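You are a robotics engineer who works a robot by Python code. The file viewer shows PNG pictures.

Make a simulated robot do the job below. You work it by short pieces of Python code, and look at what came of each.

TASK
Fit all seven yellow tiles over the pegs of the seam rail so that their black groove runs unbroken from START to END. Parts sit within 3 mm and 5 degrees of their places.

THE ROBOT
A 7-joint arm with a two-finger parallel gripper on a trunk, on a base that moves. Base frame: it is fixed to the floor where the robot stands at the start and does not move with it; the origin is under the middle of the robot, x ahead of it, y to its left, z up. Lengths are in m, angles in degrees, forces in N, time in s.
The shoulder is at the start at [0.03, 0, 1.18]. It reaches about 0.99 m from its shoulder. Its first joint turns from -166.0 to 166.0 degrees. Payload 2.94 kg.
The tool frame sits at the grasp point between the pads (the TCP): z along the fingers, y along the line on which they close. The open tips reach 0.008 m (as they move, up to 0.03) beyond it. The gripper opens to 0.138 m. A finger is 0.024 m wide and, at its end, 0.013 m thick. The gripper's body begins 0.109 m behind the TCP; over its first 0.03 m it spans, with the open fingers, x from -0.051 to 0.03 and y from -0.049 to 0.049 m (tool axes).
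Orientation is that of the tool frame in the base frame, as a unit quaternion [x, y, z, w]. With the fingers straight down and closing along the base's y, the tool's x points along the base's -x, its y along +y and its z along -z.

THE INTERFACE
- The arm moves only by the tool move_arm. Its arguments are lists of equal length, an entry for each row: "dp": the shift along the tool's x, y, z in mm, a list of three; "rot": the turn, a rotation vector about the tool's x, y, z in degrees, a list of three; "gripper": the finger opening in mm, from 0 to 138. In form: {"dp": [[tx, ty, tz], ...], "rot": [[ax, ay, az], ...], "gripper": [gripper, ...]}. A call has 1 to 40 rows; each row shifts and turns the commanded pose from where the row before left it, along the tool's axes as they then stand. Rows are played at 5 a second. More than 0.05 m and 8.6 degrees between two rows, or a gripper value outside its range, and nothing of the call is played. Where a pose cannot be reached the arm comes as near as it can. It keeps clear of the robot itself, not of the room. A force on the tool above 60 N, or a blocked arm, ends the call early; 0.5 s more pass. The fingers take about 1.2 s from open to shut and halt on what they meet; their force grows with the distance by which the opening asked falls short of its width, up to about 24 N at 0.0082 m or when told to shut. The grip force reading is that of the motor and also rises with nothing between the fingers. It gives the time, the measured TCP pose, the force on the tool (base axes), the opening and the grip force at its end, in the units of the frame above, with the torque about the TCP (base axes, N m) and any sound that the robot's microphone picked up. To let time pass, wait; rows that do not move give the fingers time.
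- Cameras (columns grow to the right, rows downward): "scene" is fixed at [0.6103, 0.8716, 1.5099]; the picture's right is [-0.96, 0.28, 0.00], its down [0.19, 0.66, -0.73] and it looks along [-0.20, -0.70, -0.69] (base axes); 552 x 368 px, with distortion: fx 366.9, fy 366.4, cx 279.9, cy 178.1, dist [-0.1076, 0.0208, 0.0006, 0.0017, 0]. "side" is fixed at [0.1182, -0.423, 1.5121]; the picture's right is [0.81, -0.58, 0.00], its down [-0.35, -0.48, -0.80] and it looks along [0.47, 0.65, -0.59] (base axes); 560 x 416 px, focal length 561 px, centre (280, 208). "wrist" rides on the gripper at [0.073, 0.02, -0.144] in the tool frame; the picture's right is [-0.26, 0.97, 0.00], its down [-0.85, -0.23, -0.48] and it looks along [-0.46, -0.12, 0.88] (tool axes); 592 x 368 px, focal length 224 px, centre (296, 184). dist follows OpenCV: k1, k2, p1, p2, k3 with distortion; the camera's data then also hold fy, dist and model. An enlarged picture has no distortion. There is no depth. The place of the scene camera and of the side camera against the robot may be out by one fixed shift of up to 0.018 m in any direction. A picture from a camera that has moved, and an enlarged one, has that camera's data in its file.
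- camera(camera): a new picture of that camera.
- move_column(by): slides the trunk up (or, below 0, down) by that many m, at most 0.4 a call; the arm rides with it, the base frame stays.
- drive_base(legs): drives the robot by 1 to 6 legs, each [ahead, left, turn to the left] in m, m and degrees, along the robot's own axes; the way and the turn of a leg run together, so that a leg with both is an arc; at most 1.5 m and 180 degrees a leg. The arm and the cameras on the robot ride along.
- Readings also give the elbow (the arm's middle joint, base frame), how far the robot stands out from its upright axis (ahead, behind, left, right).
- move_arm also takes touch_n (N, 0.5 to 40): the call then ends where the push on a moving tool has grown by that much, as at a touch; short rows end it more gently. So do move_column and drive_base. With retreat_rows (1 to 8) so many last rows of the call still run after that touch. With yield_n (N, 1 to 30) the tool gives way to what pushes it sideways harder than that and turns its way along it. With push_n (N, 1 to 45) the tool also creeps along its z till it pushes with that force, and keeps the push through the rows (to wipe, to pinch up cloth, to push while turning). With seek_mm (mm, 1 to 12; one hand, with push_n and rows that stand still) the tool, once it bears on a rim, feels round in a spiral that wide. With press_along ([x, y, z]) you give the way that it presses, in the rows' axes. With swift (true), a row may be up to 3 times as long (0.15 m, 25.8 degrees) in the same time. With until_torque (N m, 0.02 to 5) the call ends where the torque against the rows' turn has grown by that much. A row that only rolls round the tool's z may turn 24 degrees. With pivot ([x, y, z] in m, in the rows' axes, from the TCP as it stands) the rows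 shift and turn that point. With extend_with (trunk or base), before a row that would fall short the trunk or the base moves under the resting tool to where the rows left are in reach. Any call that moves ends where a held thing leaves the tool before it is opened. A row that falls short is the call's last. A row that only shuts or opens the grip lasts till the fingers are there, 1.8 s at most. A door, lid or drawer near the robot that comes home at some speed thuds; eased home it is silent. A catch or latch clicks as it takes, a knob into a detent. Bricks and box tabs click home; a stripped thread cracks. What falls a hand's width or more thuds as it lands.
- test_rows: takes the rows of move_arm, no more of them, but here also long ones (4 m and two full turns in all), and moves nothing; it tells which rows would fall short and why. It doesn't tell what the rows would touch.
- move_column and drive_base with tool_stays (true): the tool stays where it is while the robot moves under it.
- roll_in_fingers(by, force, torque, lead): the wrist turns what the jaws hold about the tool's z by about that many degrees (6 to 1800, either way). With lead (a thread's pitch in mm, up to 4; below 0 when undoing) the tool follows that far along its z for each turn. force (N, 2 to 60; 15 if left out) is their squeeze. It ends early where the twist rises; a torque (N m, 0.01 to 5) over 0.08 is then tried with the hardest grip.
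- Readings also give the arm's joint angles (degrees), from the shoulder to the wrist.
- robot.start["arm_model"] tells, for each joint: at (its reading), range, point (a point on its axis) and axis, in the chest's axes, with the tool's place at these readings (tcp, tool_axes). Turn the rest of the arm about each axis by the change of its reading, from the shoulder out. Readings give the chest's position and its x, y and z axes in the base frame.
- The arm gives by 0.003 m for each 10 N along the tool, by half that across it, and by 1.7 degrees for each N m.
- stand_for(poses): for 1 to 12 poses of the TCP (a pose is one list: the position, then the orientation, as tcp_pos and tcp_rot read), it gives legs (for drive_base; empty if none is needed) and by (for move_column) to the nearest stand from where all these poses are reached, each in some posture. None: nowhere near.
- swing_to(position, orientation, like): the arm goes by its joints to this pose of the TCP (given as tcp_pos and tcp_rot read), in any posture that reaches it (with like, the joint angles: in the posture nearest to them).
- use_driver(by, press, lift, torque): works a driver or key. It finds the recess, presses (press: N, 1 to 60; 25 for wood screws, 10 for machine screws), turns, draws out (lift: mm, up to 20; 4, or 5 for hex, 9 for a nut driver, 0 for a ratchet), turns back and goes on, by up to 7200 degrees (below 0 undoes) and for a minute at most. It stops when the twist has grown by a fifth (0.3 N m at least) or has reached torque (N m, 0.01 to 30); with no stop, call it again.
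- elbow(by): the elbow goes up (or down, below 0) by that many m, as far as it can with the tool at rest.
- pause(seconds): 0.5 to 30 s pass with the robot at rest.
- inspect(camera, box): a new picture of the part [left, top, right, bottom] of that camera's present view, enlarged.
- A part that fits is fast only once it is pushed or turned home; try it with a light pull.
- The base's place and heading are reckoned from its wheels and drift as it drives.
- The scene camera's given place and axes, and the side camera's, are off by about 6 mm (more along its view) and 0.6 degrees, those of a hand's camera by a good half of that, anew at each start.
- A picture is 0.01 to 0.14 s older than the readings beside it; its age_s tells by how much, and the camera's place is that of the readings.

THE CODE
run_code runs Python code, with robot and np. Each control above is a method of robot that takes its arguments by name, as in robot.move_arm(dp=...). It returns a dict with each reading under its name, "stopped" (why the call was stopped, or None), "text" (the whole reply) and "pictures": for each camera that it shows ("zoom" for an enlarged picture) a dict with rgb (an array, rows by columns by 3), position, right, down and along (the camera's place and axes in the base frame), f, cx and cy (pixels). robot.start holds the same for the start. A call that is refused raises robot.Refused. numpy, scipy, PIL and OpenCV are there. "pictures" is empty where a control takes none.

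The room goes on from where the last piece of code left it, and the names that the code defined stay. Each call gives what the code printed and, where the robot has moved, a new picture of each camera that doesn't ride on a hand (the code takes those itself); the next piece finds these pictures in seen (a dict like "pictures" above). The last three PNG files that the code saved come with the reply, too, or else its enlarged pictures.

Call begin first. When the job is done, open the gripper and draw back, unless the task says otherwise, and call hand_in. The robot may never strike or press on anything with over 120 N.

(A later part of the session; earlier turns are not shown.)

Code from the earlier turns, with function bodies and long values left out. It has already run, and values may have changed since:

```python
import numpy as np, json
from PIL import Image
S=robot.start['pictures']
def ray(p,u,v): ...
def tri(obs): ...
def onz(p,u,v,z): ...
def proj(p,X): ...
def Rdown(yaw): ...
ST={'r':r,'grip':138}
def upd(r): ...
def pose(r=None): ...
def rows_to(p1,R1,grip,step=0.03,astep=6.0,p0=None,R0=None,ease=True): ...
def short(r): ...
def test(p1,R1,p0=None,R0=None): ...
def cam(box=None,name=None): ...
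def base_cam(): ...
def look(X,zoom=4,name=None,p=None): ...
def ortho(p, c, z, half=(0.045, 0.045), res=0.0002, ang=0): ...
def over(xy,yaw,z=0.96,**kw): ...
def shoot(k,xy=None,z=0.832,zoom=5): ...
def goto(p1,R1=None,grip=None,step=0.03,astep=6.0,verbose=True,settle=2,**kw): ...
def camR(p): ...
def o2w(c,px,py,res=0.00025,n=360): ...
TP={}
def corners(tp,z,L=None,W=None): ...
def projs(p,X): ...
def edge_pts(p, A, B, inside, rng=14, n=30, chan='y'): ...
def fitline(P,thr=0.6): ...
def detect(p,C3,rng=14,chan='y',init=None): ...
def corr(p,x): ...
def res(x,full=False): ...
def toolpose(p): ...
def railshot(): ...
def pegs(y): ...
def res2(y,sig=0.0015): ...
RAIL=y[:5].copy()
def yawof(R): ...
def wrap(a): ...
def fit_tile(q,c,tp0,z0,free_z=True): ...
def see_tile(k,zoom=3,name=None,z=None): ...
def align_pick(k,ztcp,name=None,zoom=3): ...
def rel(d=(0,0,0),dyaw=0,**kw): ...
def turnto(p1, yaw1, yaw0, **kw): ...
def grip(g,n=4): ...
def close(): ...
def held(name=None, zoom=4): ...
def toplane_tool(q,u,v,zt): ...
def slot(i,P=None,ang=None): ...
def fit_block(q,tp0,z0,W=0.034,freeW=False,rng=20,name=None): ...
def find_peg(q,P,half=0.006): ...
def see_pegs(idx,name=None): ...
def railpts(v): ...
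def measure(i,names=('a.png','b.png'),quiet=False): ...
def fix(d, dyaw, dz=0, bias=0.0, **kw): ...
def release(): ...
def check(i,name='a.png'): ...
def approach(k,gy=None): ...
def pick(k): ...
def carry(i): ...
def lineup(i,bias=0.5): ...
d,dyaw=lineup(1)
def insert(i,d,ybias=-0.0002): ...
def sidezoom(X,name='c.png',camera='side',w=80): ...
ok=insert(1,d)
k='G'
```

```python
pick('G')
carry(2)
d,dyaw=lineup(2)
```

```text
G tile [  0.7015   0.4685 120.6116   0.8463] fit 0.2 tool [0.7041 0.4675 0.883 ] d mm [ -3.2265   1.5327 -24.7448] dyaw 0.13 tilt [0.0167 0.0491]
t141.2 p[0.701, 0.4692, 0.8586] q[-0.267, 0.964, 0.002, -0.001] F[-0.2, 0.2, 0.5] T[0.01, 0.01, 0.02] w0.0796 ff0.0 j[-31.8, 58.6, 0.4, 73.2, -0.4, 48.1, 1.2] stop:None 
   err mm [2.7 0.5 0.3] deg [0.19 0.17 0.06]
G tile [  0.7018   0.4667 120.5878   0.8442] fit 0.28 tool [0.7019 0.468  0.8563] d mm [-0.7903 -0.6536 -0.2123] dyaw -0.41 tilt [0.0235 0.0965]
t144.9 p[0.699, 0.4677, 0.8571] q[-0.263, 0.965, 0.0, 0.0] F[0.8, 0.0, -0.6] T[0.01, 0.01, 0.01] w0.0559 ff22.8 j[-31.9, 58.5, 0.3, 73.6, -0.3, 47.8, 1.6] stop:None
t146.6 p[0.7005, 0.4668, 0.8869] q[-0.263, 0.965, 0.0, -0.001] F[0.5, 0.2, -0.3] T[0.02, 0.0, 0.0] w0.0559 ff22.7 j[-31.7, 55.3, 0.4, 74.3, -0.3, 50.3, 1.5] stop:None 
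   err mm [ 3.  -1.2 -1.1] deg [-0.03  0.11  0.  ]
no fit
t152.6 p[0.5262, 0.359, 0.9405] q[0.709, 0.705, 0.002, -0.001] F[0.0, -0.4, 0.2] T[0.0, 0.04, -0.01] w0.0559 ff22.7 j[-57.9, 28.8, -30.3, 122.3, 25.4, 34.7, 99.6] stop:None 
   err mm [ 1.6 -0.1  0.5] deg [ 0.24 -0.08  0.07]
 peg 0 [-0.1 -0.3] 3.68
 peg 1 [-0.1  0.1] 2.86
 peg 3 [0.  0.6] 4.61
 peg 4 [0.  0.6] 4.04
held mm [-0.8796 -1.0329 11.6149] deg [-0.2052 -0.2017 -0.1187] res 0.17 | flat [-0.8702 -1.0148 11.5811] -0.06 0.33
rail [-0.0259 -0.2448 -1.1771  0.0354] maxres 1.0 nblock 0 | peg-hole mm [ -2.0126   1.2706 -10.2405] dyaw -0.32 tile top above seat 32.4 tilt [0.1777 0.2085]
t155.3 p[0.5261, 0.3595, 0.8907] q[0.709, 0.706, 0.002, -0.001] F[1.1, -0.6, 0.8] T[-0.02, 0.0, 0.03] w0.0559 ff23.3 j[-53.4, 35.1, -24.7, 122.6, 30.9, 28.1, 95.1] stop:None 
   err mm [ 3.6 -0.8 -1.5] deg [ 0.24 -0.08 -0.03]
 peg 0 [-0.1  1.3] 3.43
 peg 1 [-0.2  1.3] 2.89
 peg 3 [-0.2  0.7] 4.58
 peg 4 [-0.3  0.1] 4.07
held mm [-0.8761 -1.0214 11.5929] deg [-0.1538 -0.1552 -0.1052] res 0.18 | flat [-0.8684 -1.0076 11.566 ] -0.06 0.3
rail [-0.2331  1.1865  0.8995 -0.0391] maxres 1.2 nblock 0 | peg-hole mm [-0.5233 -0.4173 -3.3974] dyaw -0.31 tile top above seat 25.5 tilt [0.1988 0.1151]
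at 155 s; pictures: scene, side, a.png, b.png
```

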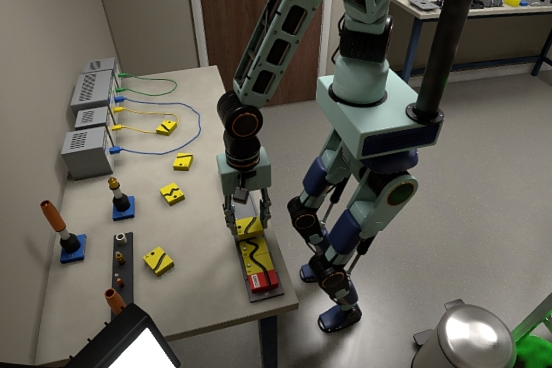

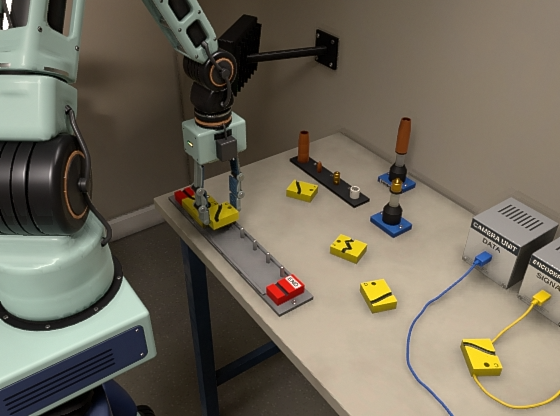

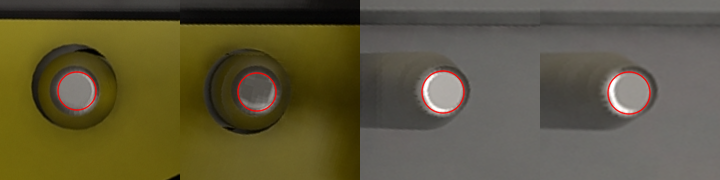

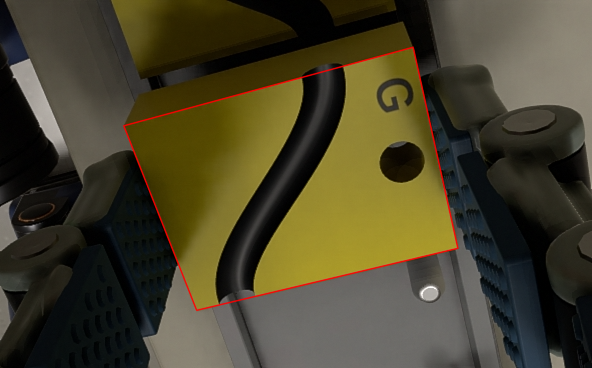

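```python
ok=insert(2,d,0);print(ok)
sidezoom([*slot(2),0.85])
```

```text
t158.8 p[0.5244, 0.3594, 0.8792] q[0.709, 0.706, 0.002, -0.001] F[-0.9, 1.5, 0.2] T[0.04, 0.07, 0.04] w0.0559 ff23.2 j[-52.0, 36.7, -23.2, 122.5, 32.1, 26.6, 93.8] stop:None 
   err mm [ 2.4 -0.5  0. ] deg [ 0.24 -0.08 -0.03]
 peg 0 [-0.4  0.7] 3.33
 peg 1 [-0.4  0.7] 2.83
 peg 3 [-0.3  0.2] 4.46
 peg 4 [-0.4 -0.3] 3.81
held mm [-0.8626 -1.0207 11.5645] deg [-0.1712 -0.1692 -0.1067] res 0.23 | flat [-0.8546 -1.0055 11.5359] -0.06 0.35
rail [-0.3629  0.5838  0.6809  0.0179] maxres 1.0 nblock 0 | peg-hole mm [-0.4574  0.5557  8.6027] dyaw -0.26 tile top above seat 13.6 tilt [0.0133 0.1521]
t162.6 p[0.5244, 0.3606, 0.8653] q[0.709, 0.706, 0.002, -0.001] F[-0.3, 0.1, 0.9] T[0.01, -0.01, 0.0] w0.0559 ff22.3 j[-51.0, 38.4, -21.6, 122.3, 33.3, 24.8, 92.9] stop:stopped in row 13: the force on the tool changed by as much as was asked; the commanded pose now lies on the row's line, as far along as the tool got 
   err mm [2.7 0.3 3.7] deg [ 0.24 -0.08  0.23]
 peg 0 [0.9 1.7] 3.57
 peg 1 [0.8 1.8] 3.07
 peg 3 [0.9 1.4] 4.38
 peg 4 [0.8 1. ] 3.83
held mm [-0.8027 -1.0159 11.49  ] deg [-0.1967 -0.2374 -0.1762] res 0.13 | flat [-0.7876 -0.9965 11.4415] -0.12 0.33
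rail [ 0.8412  1.6185  0.3894 -0.0079] maxres 1.0 nblock 0 | peg-hole mm [ 0.1928 -0.2681 21.6021] dyaw -0.35 tile top above seat 0.5 tilt [0.1671 0.1419]
True
at 163 s; pictures: scene, side, a.png, b.png, c.png
```

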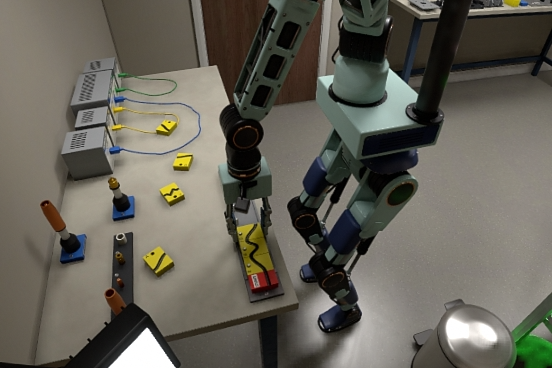

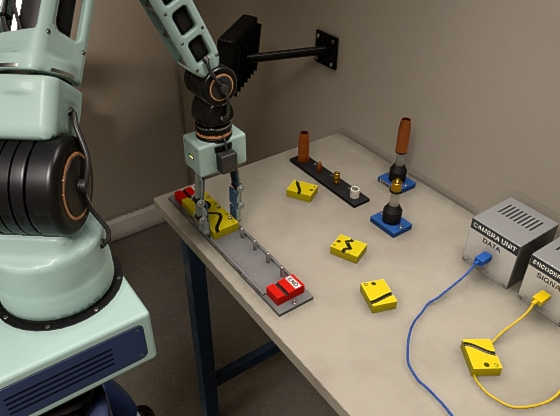

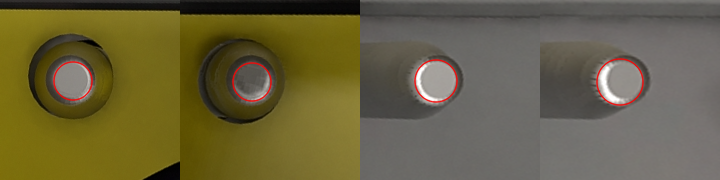

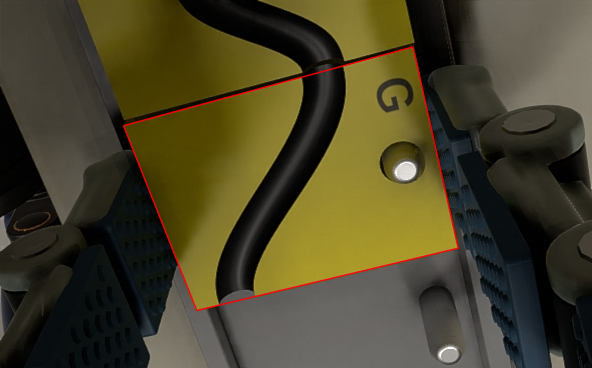

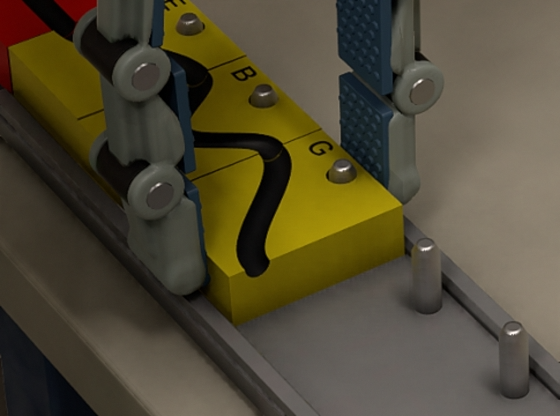

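```python
fix([0,0],-0.35,0.0002,verbose=False)
release();check(2,'c.png')
k='A';approach(k)
cam(name='b.png');
```

```text
t165.2 p[0.5243, 0.3608, 0.8653] q[0.711, 0.703, 0.002, -0.001] F[0.1, 0.0, -0.1] T[-0.01, -0.02, 0.03] w0.0775 ff0.0 j[-51.1, 38.4, -21.8, 122.3, 33.5, 24.8, 93.4] stop:None
every row is in reach
t171.2 p[0.7325, 0.3718, 0.9489] q[0.968, 0.252, 0.0, 0.002] F[-0.6, 0.1, -0.3] T[0.0, -0.01, 0.04] w0.0803 ff0.0 j[-46.9, 54.9, -41.3, 78.2, 37.9, 60.9, 150.2] stop:None 
   err mm [-2.3  0.  -1.1] deg [-0.22 -0.06 -0.04]
at 171 s; pictures: scene, side, c.png, b.png
```

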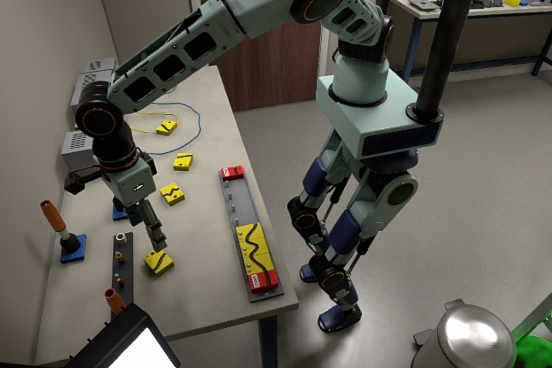

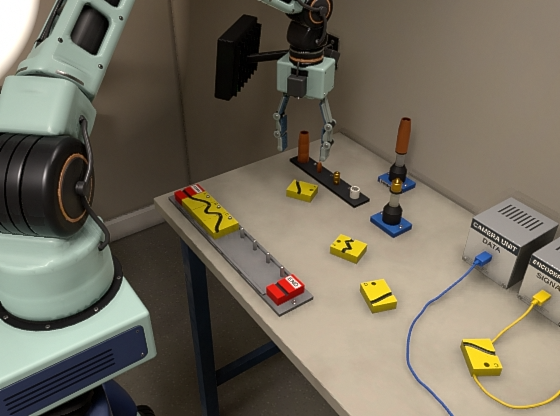

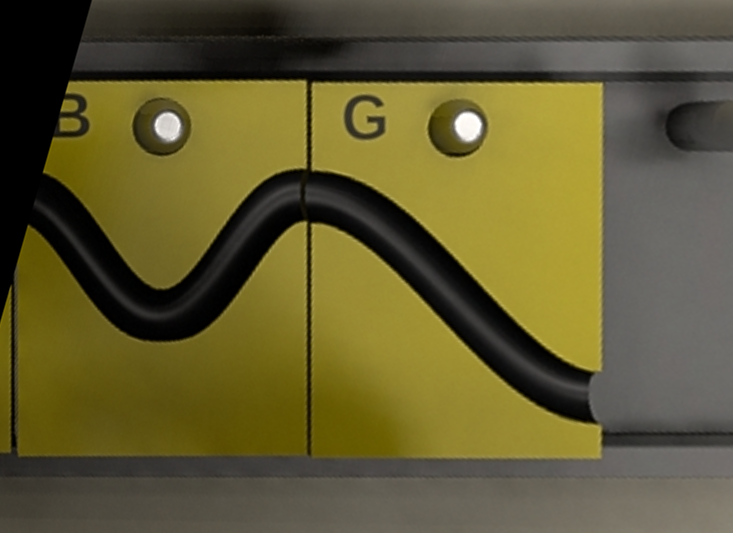

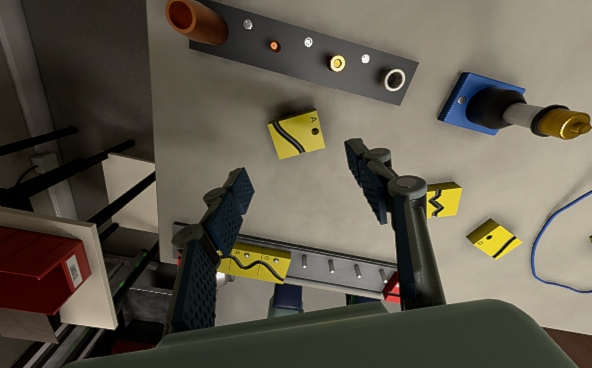

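```python
pick('A')
carry(3)
d,dyaw=lineup(3)
```

```text
A tile [  0.7358   0.372  -60.8421   0.8454] fit 0.19 tool [0.7348 0.3678 0.8829] d mm [  1.7351   3.5821 -25.5219] dyaw 0.02 tilt [ 0.0895 -0.1213]
t175.7 p[0.7358, 0.3738, 0.8568] q[0.968, 0.253, 0.001, 0.001] F[-0.1, 0.1, -0.1] T[0.0, 0.0, -0.01] w0.0803 ff0.1 j[-44.2, 63.4, -36.7, 76.9, 41.6, 53.2, 148.5] stop:None 
   err mm [-0.8 -1.6 -0.7] deg [-0.08 -0.14  0.04]
A tile [  0.7356   0.3725 -60.7967   0.8458] fit 0.24 tool [0.7379 0.3732 0.8567] d mm [-1.5652 -1.3601  1.0467] dyaw -0.02 tilt [ 0.1188 -0.1079]
t179.2 p[0.7328, 0.3729, 0.8562] q[0.968, 0.253, 0.001, 0.001] F[0.5, -1.0, -0.5] T[-0.02, 0.0, -0.02] w0.056 ff23.2 j[-44.4, 63.0, -36.6, 77.7, 41.6, 52.8, 148.2] stop:None
t180.9 p[0.7348, 0.3735, 0.8877] q[0.968, 0.253, 0.001, 0.001] F[-1.0, 0.4, -0.2] T[0.0, 0.0, -0.01] w0.056 ff23.0 j[-45.1, 60.1, -37.9, 78.2, 40.2, 55.2, 148.9] stop:None 
   err mm [-0.2 -0.5 -0.8] deg [-0.08 -0.14  0.06]
held mm [ 0.4527 -1.0861 11.0476] deg [-0.3147 -0.2013  0.027 ] res 0.16 | flat [ 0.451  -1.0635 11.0378] 0.11 0.38
t184.9 p[0.5243, 0.3141, 0.9396] q[0.711, 0.703, -0.002, -0.002] F[0.4, 0.5, 0.5] T[0.01, 0.01, 0.0] w0.056 ff23.1 j[-52.8, 26.4, -30.3, 126.1, 24.3, 33.4, 95.0] stop:None 
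   err mm [ 0.  -1.1 -0.4] deg [ 0.    0.32 -0.26]
 peg 1 [-0.6  1. ] 4.02
 peg 2 [-0.5  1.3] 2.78
 peg 4 [-0.4  1.4] 4.66
 peg 5 [-0.4  1.2] 4.21
held mm [ 0.4563 -1.0266 11.0737] deg [-0.0594 -0.3733  0.1449] res 0.18 | flat [ 0.5015 -1.0067 10.9489] 0.17 0.34
rail [-0.4731  1.0482 -0.457   0.062 ] maxres 1.0 nblock 0 | peg-hole mm [  0.0959   0.72   -13.007 ] dyaw 0.19 tile top above seat 35.2 tilt [ 0.0355 -0.1524]
t188.2 p[0.5237, 0.3155, 0.8879] q[0.707, 0.708, -0.002, 0.001] F[0.2, -0.3, 0.5] T[0.0, 0.04, -0.02] w0.056 ff23.3 j[-47.4, 33.3, -23.8, 126.6, 30.3, 25.7, 89.2] stop:None 
   err mm [-0.7 -0.1 -1.1] deg [-0.24  0.08 -0.21]
 peg 1 [0.3 0.6] 3.82
 peg 2 [0.4 0.8] 2.63
 peg 4 [0.6 1. ] 4.65
 peg 5 [0.6 0.7] 4.04
held mm [ 0.4598 -1.0111 11.0421] deg [ 0.0189 -0.3012  0.1641] res 0.18 | flat [ 0.5024 -0.9979 10.9279] 0.17 0.31
rail [ 0.4768  0.6146 -0.3852  0.098 ] maxres 1.0 nblock 0 | peg-hole mm [-0.1215 -0.0815 -1.4716] dyaw -0.29 tile top above seat 23.7 tilt [-0.0252 -0.1649]
at 188 s; pictures: scene, side, a.png, b.png
```

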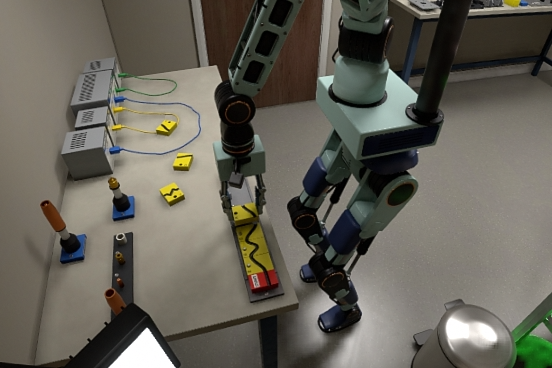

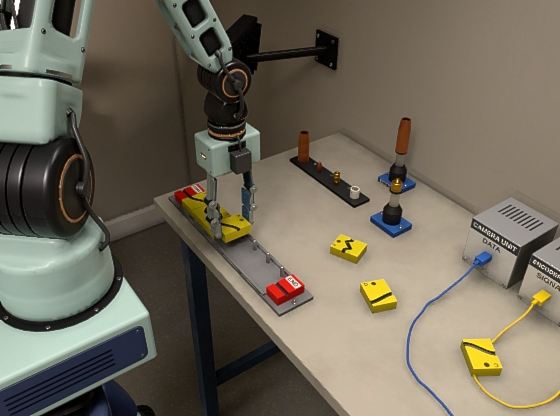

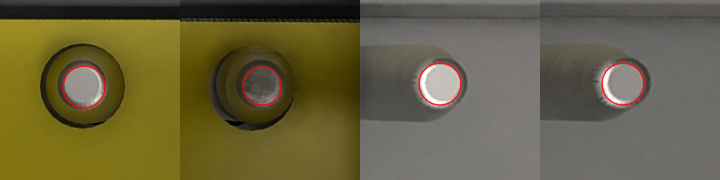

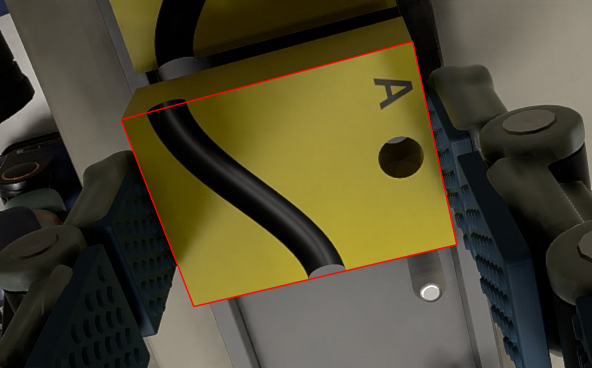

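```python
ok=insert(3,d,0);print(ok)
sidezoom([*slot(3),0.85])
```

```text
t191.4 p[0.5229, 0.3131, 0.8762] q[0.707, 0.707, -0.002, 0.001] F[0.3, -0.2, -0.2] T[-0.02, 0.0, -0.02] w0.056 ff23.5 j[-46.2, 34.9, -22.2, 126.5, 31.6, 24.1, 88.2] stop:None 
   err mm [-1.3 -2.5  0.2] deg [-0.24  0.08 -0.3 ]
 peg 1 [-1.2  1.4] 3.87
 peg 2 [-1.3  1.3] 2.77
 peg 4 [-1.3  0.8] 4.52
 peg 5 [-1.3  0.2] 3.91
held mm [ 0.4805 -1.0082 11.0009] deg [-0.0245 -0.3361  0.1339] res 0.22 | flat [ 0.5238 -0.9916 10.8827] 0.15 0.35
rail [-1.2785  1.3021  0.8232 -0.0175] maxres 1.0 nblock 0 | peg-hole mm [ 0.257  -0.3065 10.302 ] dyaw -0.27 tile top above seat 11.9 tilt [-0.0728 -0.2361]
t194.8 p[0.5245, 0.315, 0.8649] q[0.707, 0.707, -0.002, 0.001] F[-0.2, -0.5, -0.8] T[-0.04, -0.02, 0.0] w0.056 ff22.9 j[-44.8, 36.5, -20.6, 126.3, 32.7, 22.4, 87.1] stop:stopped in row 11: the force on the tool changed by as much as was asked; the commanded pose now lies on the row's line, as far along as the tool got 
   err mm [ 0.1 -0.4  4.8] deg [-0.24  0.08 -0.03]
 peg 1 [-1.1  0.9] 3.8
 peg 2 [-1.1  1. ] 2.57
 peg 4 [-1.1  0.9] 4.34
 peg 5 [-1.1  0.6] 3.79
held mm [ 0.5424 -1.0115 10.8936] deg [-0.1137 -0.2865  0.0751] res 0.11 | flat [ 0.5709 -0.9934 10.8114] 0.11 0.29
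rail [-1.0995  0.8707  0.0366  0.003 ] maxres 0.7 nblock 0 | peg-hole mm [ 0.1849 -0.2335 21.5004] dyaw -0.29 tile top above seat 0.7 tilt [-0.0249 -0.1915]
True
at 195 s; pictures: scene, side, a.png, b.png, c.png
```

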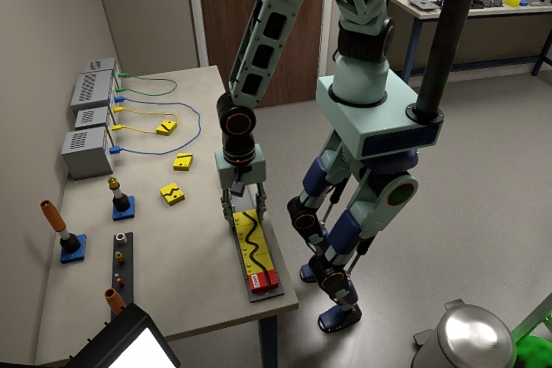

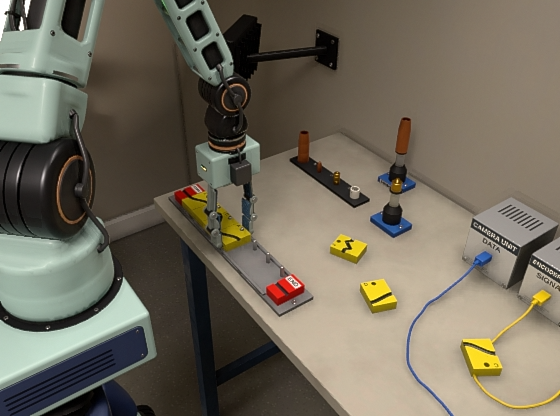

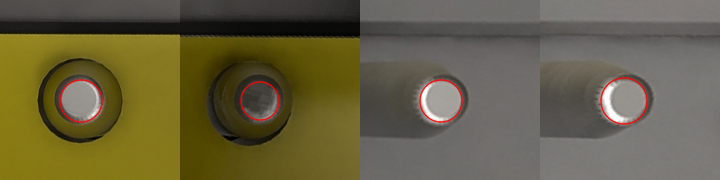

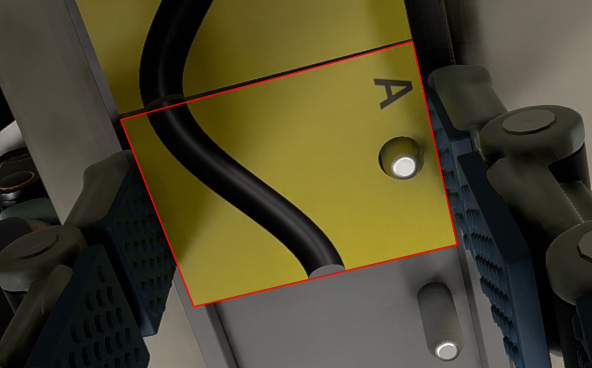

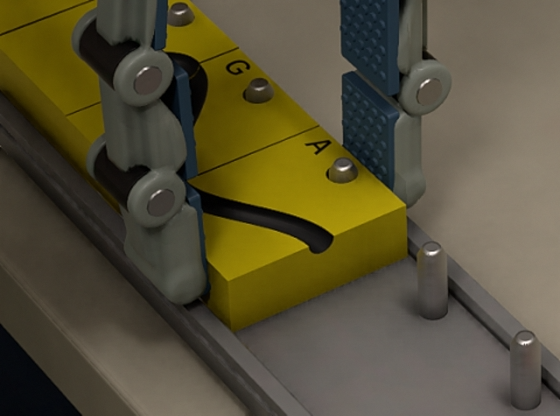

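```python
fix([0,0],-0.3,0.0,verbose=False)
release();check(3,'c.png')
k='F';approach(k)
pick('F')
carry(4)
d,dyaw=lineup(4)
```

```text
t197.5 p[0.5244, 0.3151, 0.8649] q[0.71, 0.704, -0.001, 0.001] F[0.2, -0.5, 0.2] T[0.01, 0.0, -0.01] w0.0785 ff0.1 j[-44.9, 36.5, -20.7, 126.3, 32.9, 22.4, 87.4] stop:None
every row is in reach
t205.6 p[0.6892, 0.1685, 0.9517] q[-0.19, 0.982, 0.001, 0.0] F[-0.2, 0.8, 0.2] T[-0.01, 0.01, 0.02] w0.0801 ff0.1 j[-5.2, 35.7, -3.4, 100.5, 2.8, 43.7, -21.6] stop:None 
   err mm [-1.2 -0.8  1.7] deg [ 0.11  0.02 -0.1 ]
F tile [  0.69     0.169  111.9394   0.8455] fit 0.34 tool [0.6896 0.169  0.8816] d mm [ -0.1077   0.6076 -24.2378] dyaw 0.03 tilt [0.162 0.016]
t209.7 p[0.69, 0.1693, 0.8605] q[-0.189, 0.982, 0.001, 0.0] F[-0.7, -0.4, -0.1] T[0.01, 0.02, 0.02] w0.0801 ff0.0 j[-4.6, 46.1, -2.5, 100.3, 3.2, 33.5, -21.8] stop:None 
   err mm [-0.3 -0.6  1.7] deg [ 0.11  0.02 -0.25]
F tile [  0.6898   0.1684 111.9324   0.8454] fit 0.41 tool [0.6907 0.1691 0.8597] d mm [-1.47   -0.0973 -2.3566] dyaw 0.02 tilt [0.1993 0.0562]
t213.2 p[0.689, 0.1698, 0.857] q[-0.19, 0.982, 0.001, 0.0] F[0.4, 0.6, 0.2] T[-0.04, -0.02, -0.01] w0.056 ff23.8 j[-4.5, 46.3, -2.4, 100.5, 3.2, 33.1, -21.9] stop:None
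t214.9 p[0.6871, 0.1698, 0.8853] q[-0.189, 0.982, 0.001, 0.0] F[-0.1, -0.4, -1.2] T[-0.01, -0.02, 0.01] w0.056 ff23.7 j[-4.7, 42.7, -2.6, 101.3, 3.0, 35.9, -21.6] stop:None 
   err mm [-1.7 -0.  -1.1] deg [ 0.11  0.02 -0.26]
no fit
t220.4 p[0.5214, 0.2692, 0.9406] q[0.711, 0.704, 0.003, 0.0] F[0.2, -0.5, -0.9] T[-0.02, 0.02, 0.01] w0.056 ff23.4 j[-48.4, 23.9, -31.7, 130.4, 24.6, 31.0, 87.9] stop:None 
   err mm [-2.6 -2.1  0.6] deg [ 0.24 -0.24 -0.17]
 peg 2 [-1.6  1.5] 4.19
 peg 3 [-1.5  1.4] 3.22
 peg 5 [-1.6  0.7] 4.74
 peg 6 [-1.7  0. ] 4.04
held mm [-0.3859 -1.0155 11.266 ] deg [-0.1529 -0.1781  0.1159] res 0.25 | flat [-0.375  -1.0006 11.2304] 0.16 0.26
rail [-1.5912  1.4292  1.2201 -0.026 ] maxres 1.4 nblock 0 | peg-hole mm [  0.7694  -0.243  -12.4708] dyaw 0.06 tile top above seat 34.6 tilt [0.1855 0.0689]
t223.1 p[0.5231, 0.2711, 0.8905] q[0.707, 0.708, 0.002, 0.0] F[-0.6, -0.1, -0.7] T[0.03, -0.02, -0.01] w0.056 ff23.1 j[-41.8, 31.2, -24.0, 130.4, 31.8, 23.6, 81.1] stop:None 
   err mm [-1.6  0.3  1.2] deg [ 0.16 -0.16 -0.09]
 peg 2 [-2.6  1. ] 4.36
 peg 3 [-2.6  1.3] 3.03
 peg 5 [-2.6  1.5] 4.6
 peg 6 [-2.6  1.4] 4.03
held mm [-0.3892 -1.011  11.2561] deg [-0.1277 -0.1644  0.1061] res 0.27 | flat [-0.3779 -0.9979 11.2206] 0.14 0.29
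rail [-2.5897  1.0882 -0.6201  0.0004] maxres 0.9 nblock 0 | peg-hole mm [ 0.9225 -0.3744 -3.2451] dyaw -0.39 tile top above seat 25.4 tilt [0.1447 0.1297]
at 223 s; pictures: scene, side, c.png, a.png, b.png
```

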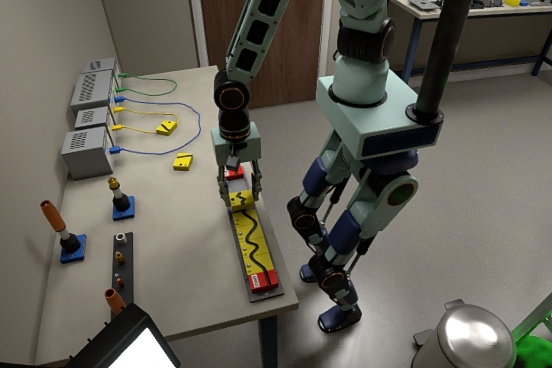

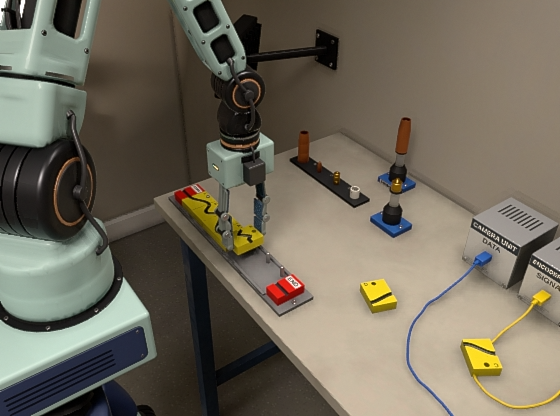

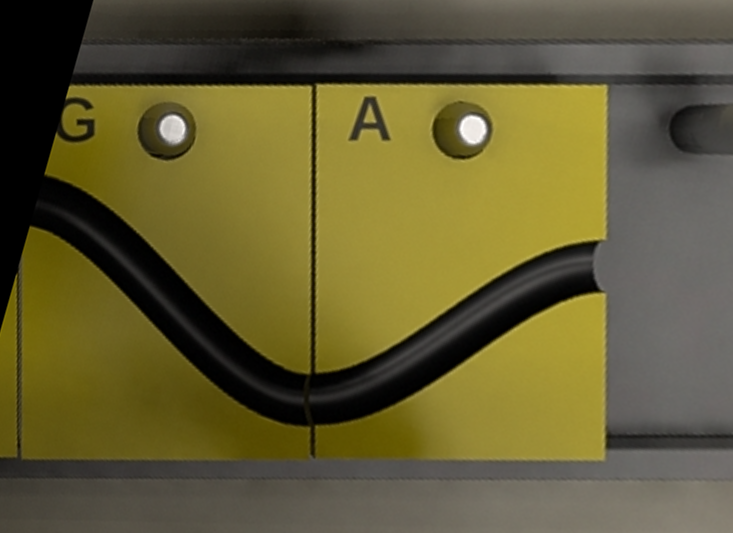

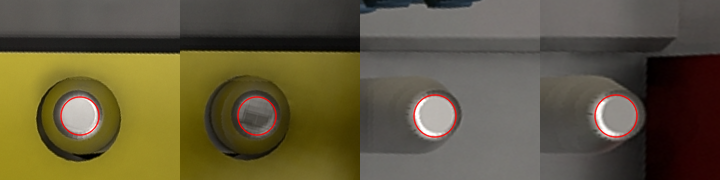

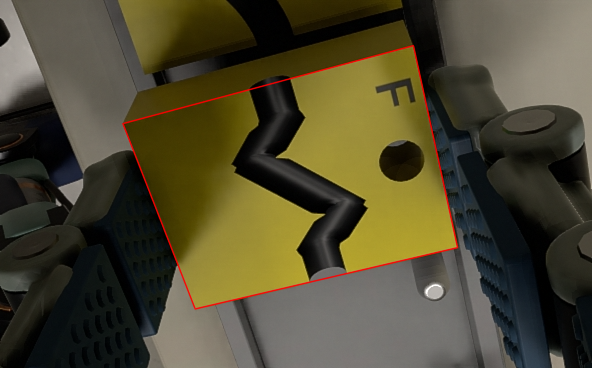

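```python
ok=insert(4,d,0);print(ok)
sidezoom([*slot(4),0.85])
```

```text
t226.6 p[0.5246, 0.2705, 0.8787] q[0.705, 0.709, 0.003, -0.002] F[-3.0, 2.7, 1.4] T[0.07, 0.03, 0.07] w0.056 ff23.0 j[-39.4, 33.0, -21.7, 130.1, 33.5, 22.0, 79.0] stop:None 
   err mm [-1.   0.1  2.4] deg [ 0.41 -0.08  0.15]
 peg 2 [-2.1  0.1] 4.1
 peg 3 [-2.1  0.1] 2.47
 peg 5 [-2.1 -0.5] 4.42
 peg 6 [-2.3 -1. ] 3.97
held mm [-0.3848 -1.0222 11.2574] deg [-0.1194 -0.1875  0.1363] res 0.22 | flat [-0.3695 -1.0084 11.2116] 0.17 0.33
rail [-2.1253  0.0561  0.7855 -0.0412] maxres 1.2 nblock 0 | peg-hole mm [-0.5107  0.623   9.0297] dyaw -0.52 tile top above seat 13.1 tilt [0.1543 0.3517]
t230.2 p[0.5245, 0.2718, 0.8656] q[0.708, 0.706, -0.001, 0.0] F[-2.8, 0.8, 0.6] T[0.02, 0.02, 0.03] w0.056 ff23.9 j[-38.7, 35.2, -20.6, 129.4, 34.6, 20.8, 78.9] stop:stopped in row 12: the force on the tool changed by as much as was asked; the commanded pose now lies on the row's line, as far along as the tool got 
   err mm [-0.8  0.7  6.4] deg [-0.08  0.08  0.19]
 peg 2 [-1.3  0.9] 4.13
 peg 3 [-1.3  1.3] 2.35
 peg 5 [-1.2  1.5] 4.27
 peg 6 [-1.4  1.3] 3.84
held mm [-0.2869 -1.0121 11.0879] deg [-0.1955 -0.1167  0.042 ] res 0.19 | flat [-0.2887 -0.9983 11.084 ] 0.1 0.34
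rail [-1.2938  1.0157 -0.5843 -0.0097] maxres 1.2 nblock 0 | peg-hole mm [-0.563   0.4453 21.8799] dyaw -0.14 tile top above seat 0.4 tilt [-0.1635 -0.1674]
True
at 230 s; pictures: scene, side, a.png, b.png, c.png
```

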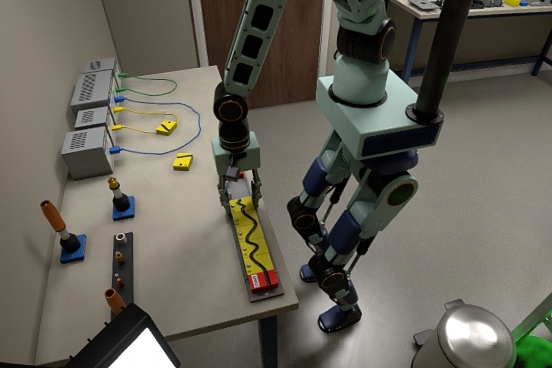

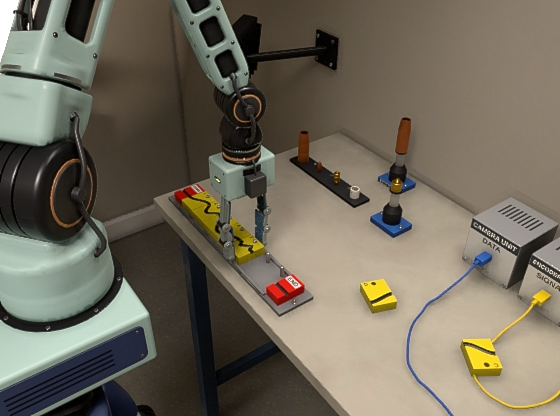

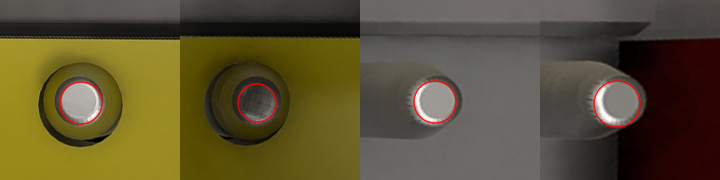

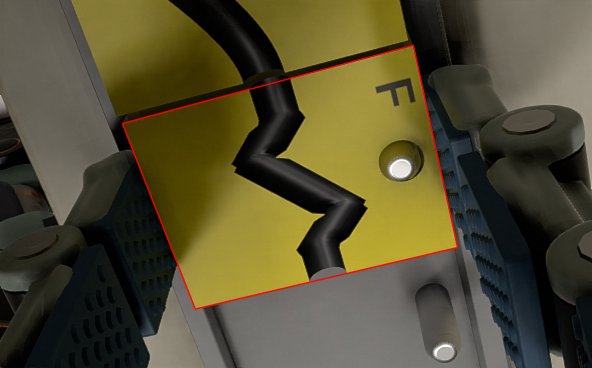

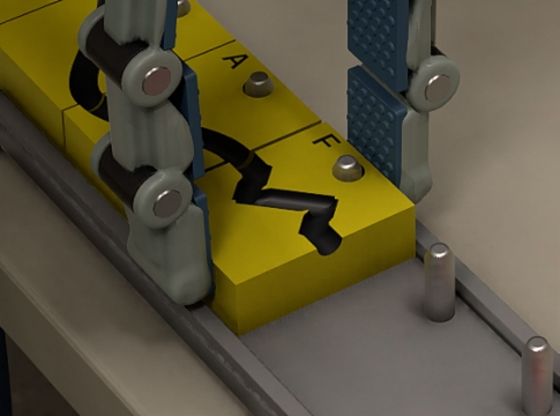

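```python
fix([-0.0009,0.0007],-0.15,0.0)
d,dyaw=measure(4)
if abs(d[0])>0.0004 or d[1]>0.0002: fix([d[0],max(d[1],0)+0.0002],dyaw,0);d,dyaw=measure(4)
release();check(4,'c.png')
k='C';approach(k,TP['C'][2]-90+360)
cam(name='b.png');
```

```text
t230.9 p[0.5252, 0.2721, 0.8652] q[0.712, 0.702, -0.002, 0.0] F[-1.4, 0.1, -0.1] T[-0.01, 0.05, 0.03] w0.056 ff23.7 j[-39.0, 35.2, -20.8, 129.3, 34.7, 20.9, 79.4] stop:None 
   err mm [ 1.6 -0.5 -0.4] deg [-0.08  0.08 -0.5 ]
 peg 2 [-1.7  1.3] 3.85
 peg 3 [-1.7  1.5] 2.46
 peg 5 [-1.7  1.5] 4.37
 peg 6 [-1.8  1.1] 3.69
held mm [-0.2983 -1.0116 11.1056] deg [-0.1629 -0.1202  0.0522] res 0.19 | flat [-0.2965 -0.9991 11.0937] 0.1 0.32
rail [-1.7089  1.3481 -0.1104 -0.019 ] maxres 1.2 nblock 0 | peg-hole mm [-0.5799  0.0327 21.8839] dyaw 0.43 tile top above seat 0.4 tilt [-0.1549 -0.1498]
t231.6 p[0.5236, 0.2717, 0.8644] q[0.709, 0.706, -0.002, 0.0] F[1.0, -1.4, 0.8] T[-0.02, -0.04, 0.0] w0.056 ff23.6 j[-39.0, 35.1, -20.7, 129.5, 34.6, 20.7, 79.1] stop:None 
   err mm [ 0.6 -0.9 -1.2] deg [-0.08  0.08 -0.36]
 peg 2 [-0.6  0.7] 4.01
 peg 3 [-0.6  0.8] 2.47
 peg 5 [-0.4  0.6] 4.33
 peg 6 [-0.6  0.1] 3.88
held mm [-0.3046 -1.008  11.1088] deg [-0.1853 -0.0926  0.0561] res 0.15 | flat [-0.3087 -0.9958 11.1116] 0.11 0.28
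rail [-0.573   0.7125  0.2203  0.0281] maxres 1.3 nblock 0 | peg-hole mm [-0.0555 -0.1474 21.8177] dyaw -0.08 tile top above seat 0.4 tilt [-0.0142 -0.163 ]
t233.6 p[0.5234, 0.2716, 0.864] q[0.71, 0.704, 0.002, -0.001] F[-0.4, -0.5, -0.7] T[-0.02, 0.03, -0.04] w0.0777 ff0.0 j[-38.2, 35.0, -20.0, 129.8, 35.0, 20.3, 78.4] stop:None

t241.5 p[0.6024, 0.0656, 0.9487] q[-0.24, 0.971, 0.002, 0.003] F[0.2, 0.3, 0.2] T[0.02, 0.04, -0.01] w0.0801 ff0.1 j[7.4, 27.0, -4.4, 117.3, 4.1, 35.7, -42.4] stop:None 
   err mm [-2.1 -1.1 -1.3] deg [ 0.31 -0.28 -0.15]
t246.4 p[0.6817, -0.1406, 0.9496] q[0.955, -0.295, 0.0, -0.003] F[0.3, 0.2, 0.1] T[0.04, 0.04, 0.01] w0.0801 ff0.0 j[44.2, 47.0, 22.1, 82.8, -19.4, 54.0, -162.8] stop:None 
   err mm [-4.3 -1.3 -0.4] deg [ 0.33 -0.1  -0.55]
at 246 s; pictures: scene, side, a.png, c.png, b.png
```

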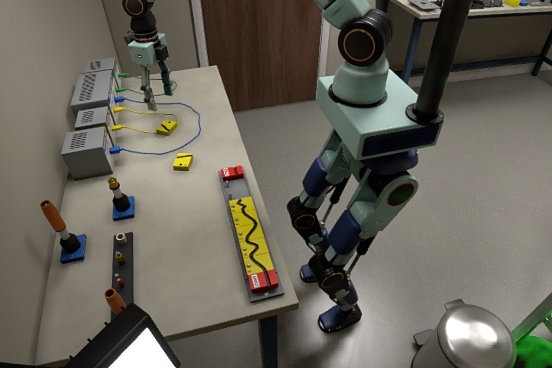

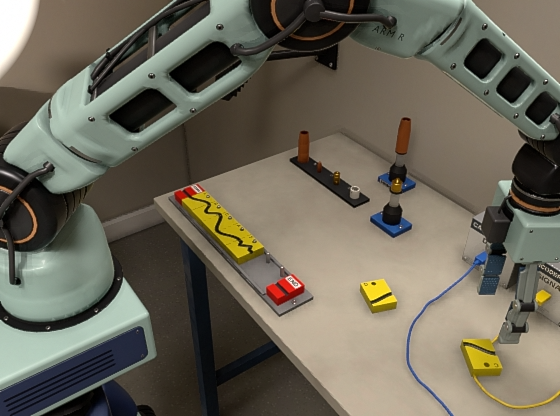

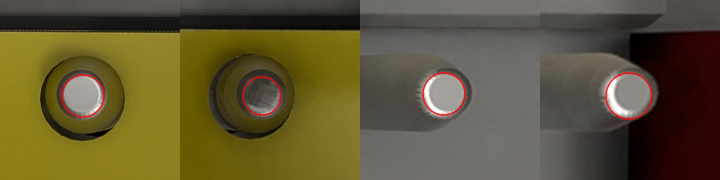

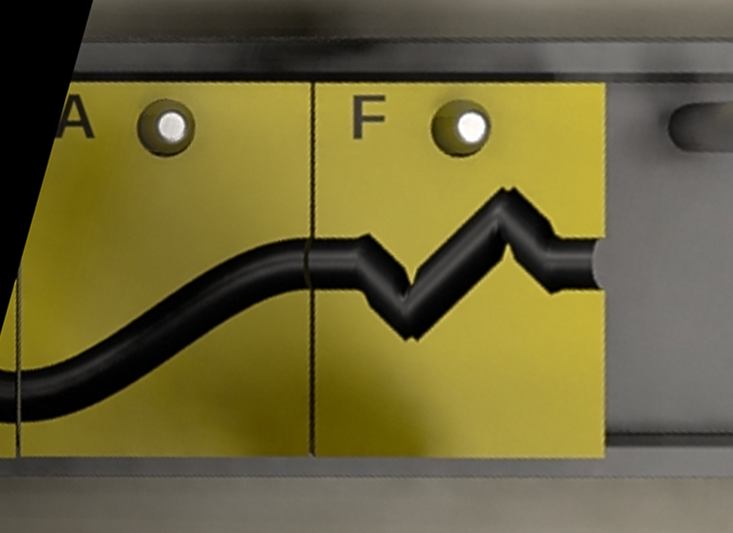

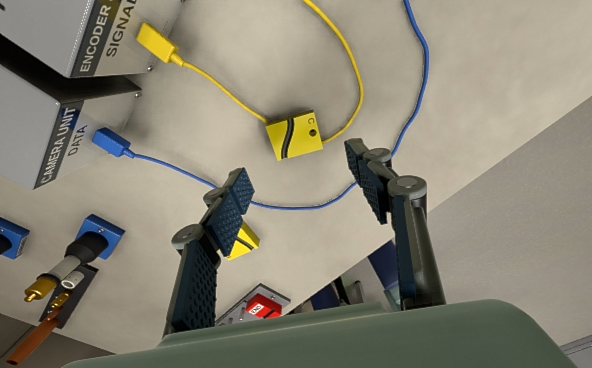

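```python
pick('C')
sidezoom([*TP['C'][:2],0.85],w=130)
```

```text
C tile [   0.6878   -0.1385 -123.631     0.8448] fit 0.25 tool [ 0.686  -0.144   0.8797] d mm [  1.6269   4.5954 -22.9216] dyaw 0.18 tilt [0.011  0.3595]
t250.6 p[0.6865, -0.1351, 0.857] q[0.957, -0.291, 0.0, -0.003] F[-0.2, -0.3, 0.1] T[-0.01, 0.0, 0.01] w0.0801 ff0.1 j[42.1, 56.0, 19.7, 82.7, -22.6, 45.3, -160.8] stop:None 
   err mm [-1.1 -0.4 -3.1] deg [ 0.33 -0.1  -0.22]
C tile [   0.6867   -0.1373 -123.61      0.846 ] fit 0.29 tool [ 0.6867 -0.1362  0.8581] d mm [-0.1442 -1.9465 -0.1279] dyaw 0.15 tilt [0.1476 0.3807]
t254.3 p[0.6863, -0.1384, 0.8585] q[0.957, -0.291, 0.0, -0.003] F[-0.5, -0.4, -0.1] T[0.03, 0.02, 0.02] w0.0563 ff22.9 j[42.3, 56.0, 19.7, 82.6, -22.6, 45.4, -161.0] stop:None
t256.1 p[0.686, -0.1386, 0.8888] q[0.957, -0.291, 0.0, -0.003] F[0.3, 0.4, -0.3] T[-0.01, -0.02, -0.01] w0.0563 ff23.2 j[43.0, 53.1, 20.8, 82.8, -21.8, 48.2, -161.5] stop:None 
   err mm [-1.5 -1.9 -1.2] deg [ 0.33 -0.1  -0.37]
held mm [-0.0491 -1.1488 12.3586] deg [-0.7354  0.1574 -0.1076] res 0.31 | flat [-0.1417 -1.1265 12.573 ] 0.07 0.58
at 256 s; pictures: scene, side, a.png, b.png, c.png
```

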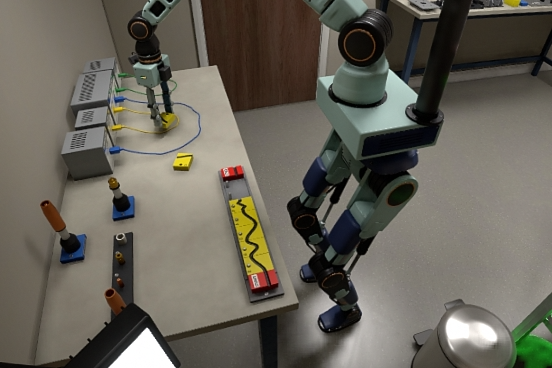

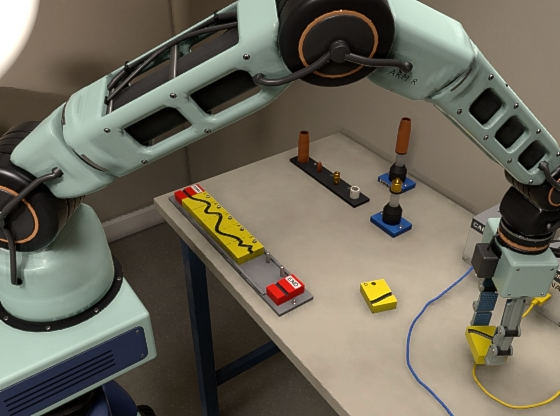

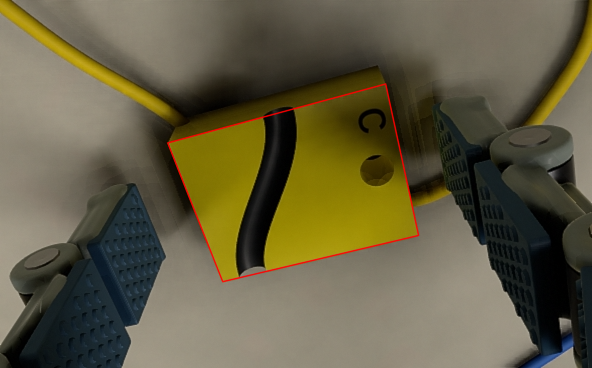

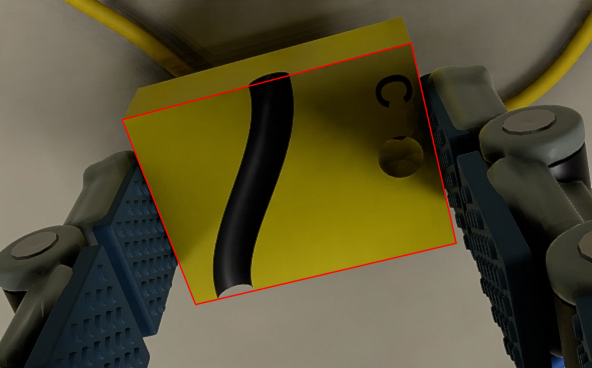

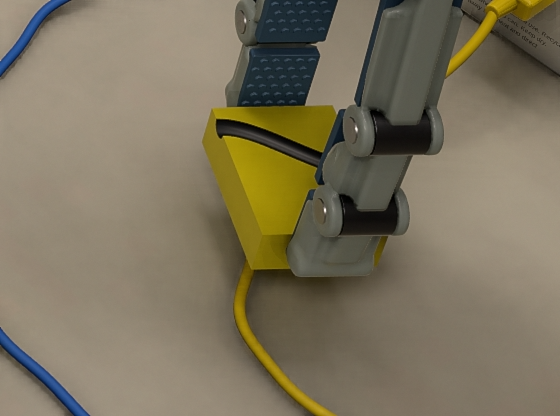

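```python
carry(5)
d,dyaw=lineup(5)
```

```text
t261.7 p[0.6042, 0.0457, 0.9383] q[-0.238, 0.971, 0.0, 0.002] F[0.3, -0.2, -0.6] T[-0.02, -0.02, 0.01] w0.0563 ff23.3 j[8.7, 28.9, -5.8, 116.4, 5.2, 34.7, -46.0] stop:None 
   err mm [-1.4  0.4 -1.7] deg [ 0.06 -0.22 -0.37]
t266.6 p[0.5232, 0.2243, 0.9402] q[0.711, 0.703, 0.002, 0.002] F[0.8, 0.3, 0.6] T[0.0, 0.02, -0.01] w0.0563 ff23.0 j[-44.5, 23.4, -34.8, 132.8, 27.1, 30.1, 78.6] stop:None 
   err mm [-0.5 -3.1  0.2] deg [-0.   -0.32 -0.26]
 peg 3 [-0.3 -0.4] 4.43
 peg 4 [-0.2 -0.2] 3.7
 peg 6 [-0.3 -0.4] 4.78
held mm [ 0.0429 -1.0141 12.218 ] deg [-0.4107 -0.2177 -0.0011] res 0.31 | flat [ 0.0346 -0.9869 12.2217] 0.11 0.45
rail [-0.261  -0.3267 -0.1619 -0.006 ] maxres 1.1 nblock 0 | peg-hole mm [  1.0545   0.7883 -12.3683] dyaw 0.22 tile top above seat 34.4 tilt [0.4386 0.146 ]
t269.4 p[0.5239, 0.2282, 0.889] q[0.708, 0.706, 0.003, 0.0] F[-0.1, -0.7, 0.3] T[0.02, -0.01, -0.01] w0.0563 ff23.0 j[-37.0, 30.6, -26.0, 132.7, 35.4, 22.8, 71.0] stop:None 
   err mm [-0.8  0.3 -2.2] deg [ 0.24 -0.24 -0.49]
 peg 3 [0.1 1.6] 4.56
 peg 4 [0.  1.6] 2.72
 peg 6 [0.  1.3] 4.57
held mm [ 0.0201 -1.0178 12.2396] deg [-0.3179 -0.167   0.0158] res 0.36 | flat [ 0.0136 -0.9967 12.2425] 0.1 0.51
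rail [ 0.0614  1.6109  0.2267 -0.0293] maxres 0.5 nblock 0 | peg-hole mm [-0.2792 -1.1965 -2.4635] dyaw -0.29 tile top above seat 24.5 tilt [0.3831 0.2245]
at 269 s; pictures: scene, side, a.png, b.png
```

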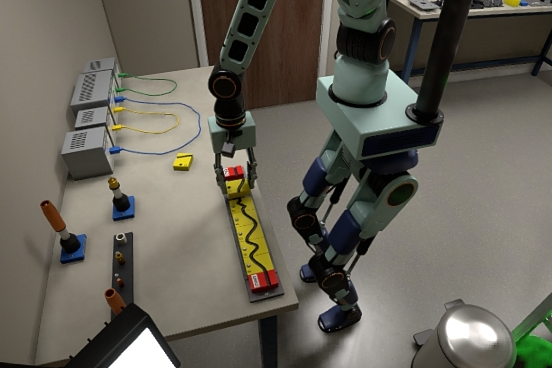

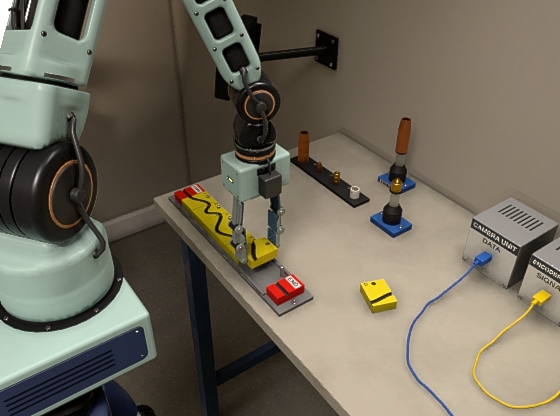

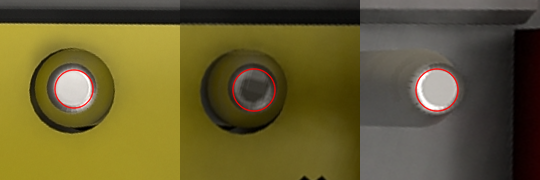

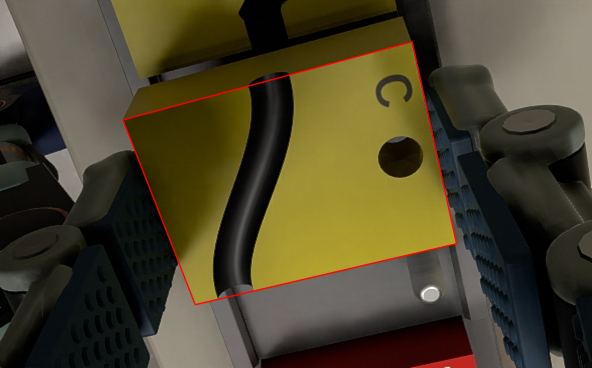

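```python
ok=insert(5,d*0.8,0);print(ok)
sidezoom([*slot(5),0.85])
```

```text
t272.6 p[0.5222, 0.2261, 0.8768] q[0.708, 0.706, 0.003, 0.0] F[-0.3, 0.8, -0.1] T[0.03, 0.0, -0.02] w0.0563 ff23.5 j[-34.4, 32.5, -23.4, 132.6, 37.5, 20.7, 68.8] stop:None 
   err mm [-2.3 -0.8 -1.4] deg [ 0.24 -0.24 -0.49]
 peg 3 [-0.3 -0.3] 4.54
 peg 4 [-0.4 -0.1] 2.65
 peg 6 [-0.4 -0.1] 4.43
held mm [ 0.0363 -1.0154 12.204 ] deg [-0.3639 -0.1906 -0.0009] res 0.36 | flat [ 0.0286 -0.9914 12.2079] 0.1 0.51
rail [-0.3295 -0.2118 -0.3857 -0.0302] maxres 0.5 nblock 0 | peg-hole mm [-0.154   0.644  11.5746] dyaw -0.25 tile top above seat 10.5 tilt [0.3931 0.1327]
t276.2 p[0.5229, 0.2267, 0.865] q[0.708, 0.706, 0.002, 0.002] F[-0.3, 0.7, 1.3] T[-0.05, 0.01, -0.02] w0.0563 ff23.0 j[-33.0, 34.0, -21.5, 132.4, 38.8, 19.2, 67.6] stop:stopped in row 12: the force on the tool changed by as much as was asked; the commanded pose now lies on the row's line, as far along as the tool got 
   err mm [-1.5 -0.8  1.3] deg [ 0.   -0.32 -0.23]
 peg 3 [-1.2  0.6] 4.61
 peg 4 [-1.3  1.2] 2.71
 peg 6 [-1.3  2.1] 4.34
held mm [ 0.123  -1.008  12.0473] deg [-0.4208 -0.1366 -0.0881] res 0.2 | flat [ 0.1024 -0.9841 12.0833] 0.02 0.51
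rail [-1.202   0.8344 -1.876  -0.0345] maxres 1.6 nblock 0 | peg-hole mm [-0.0225 -0.1153 21.2219] dyaw -0.32 tile top above seat 0.9 tilt [0.3262 0.1012]
True
at 276 s; pictures: scene, side, a.png, b.png, c.png
```

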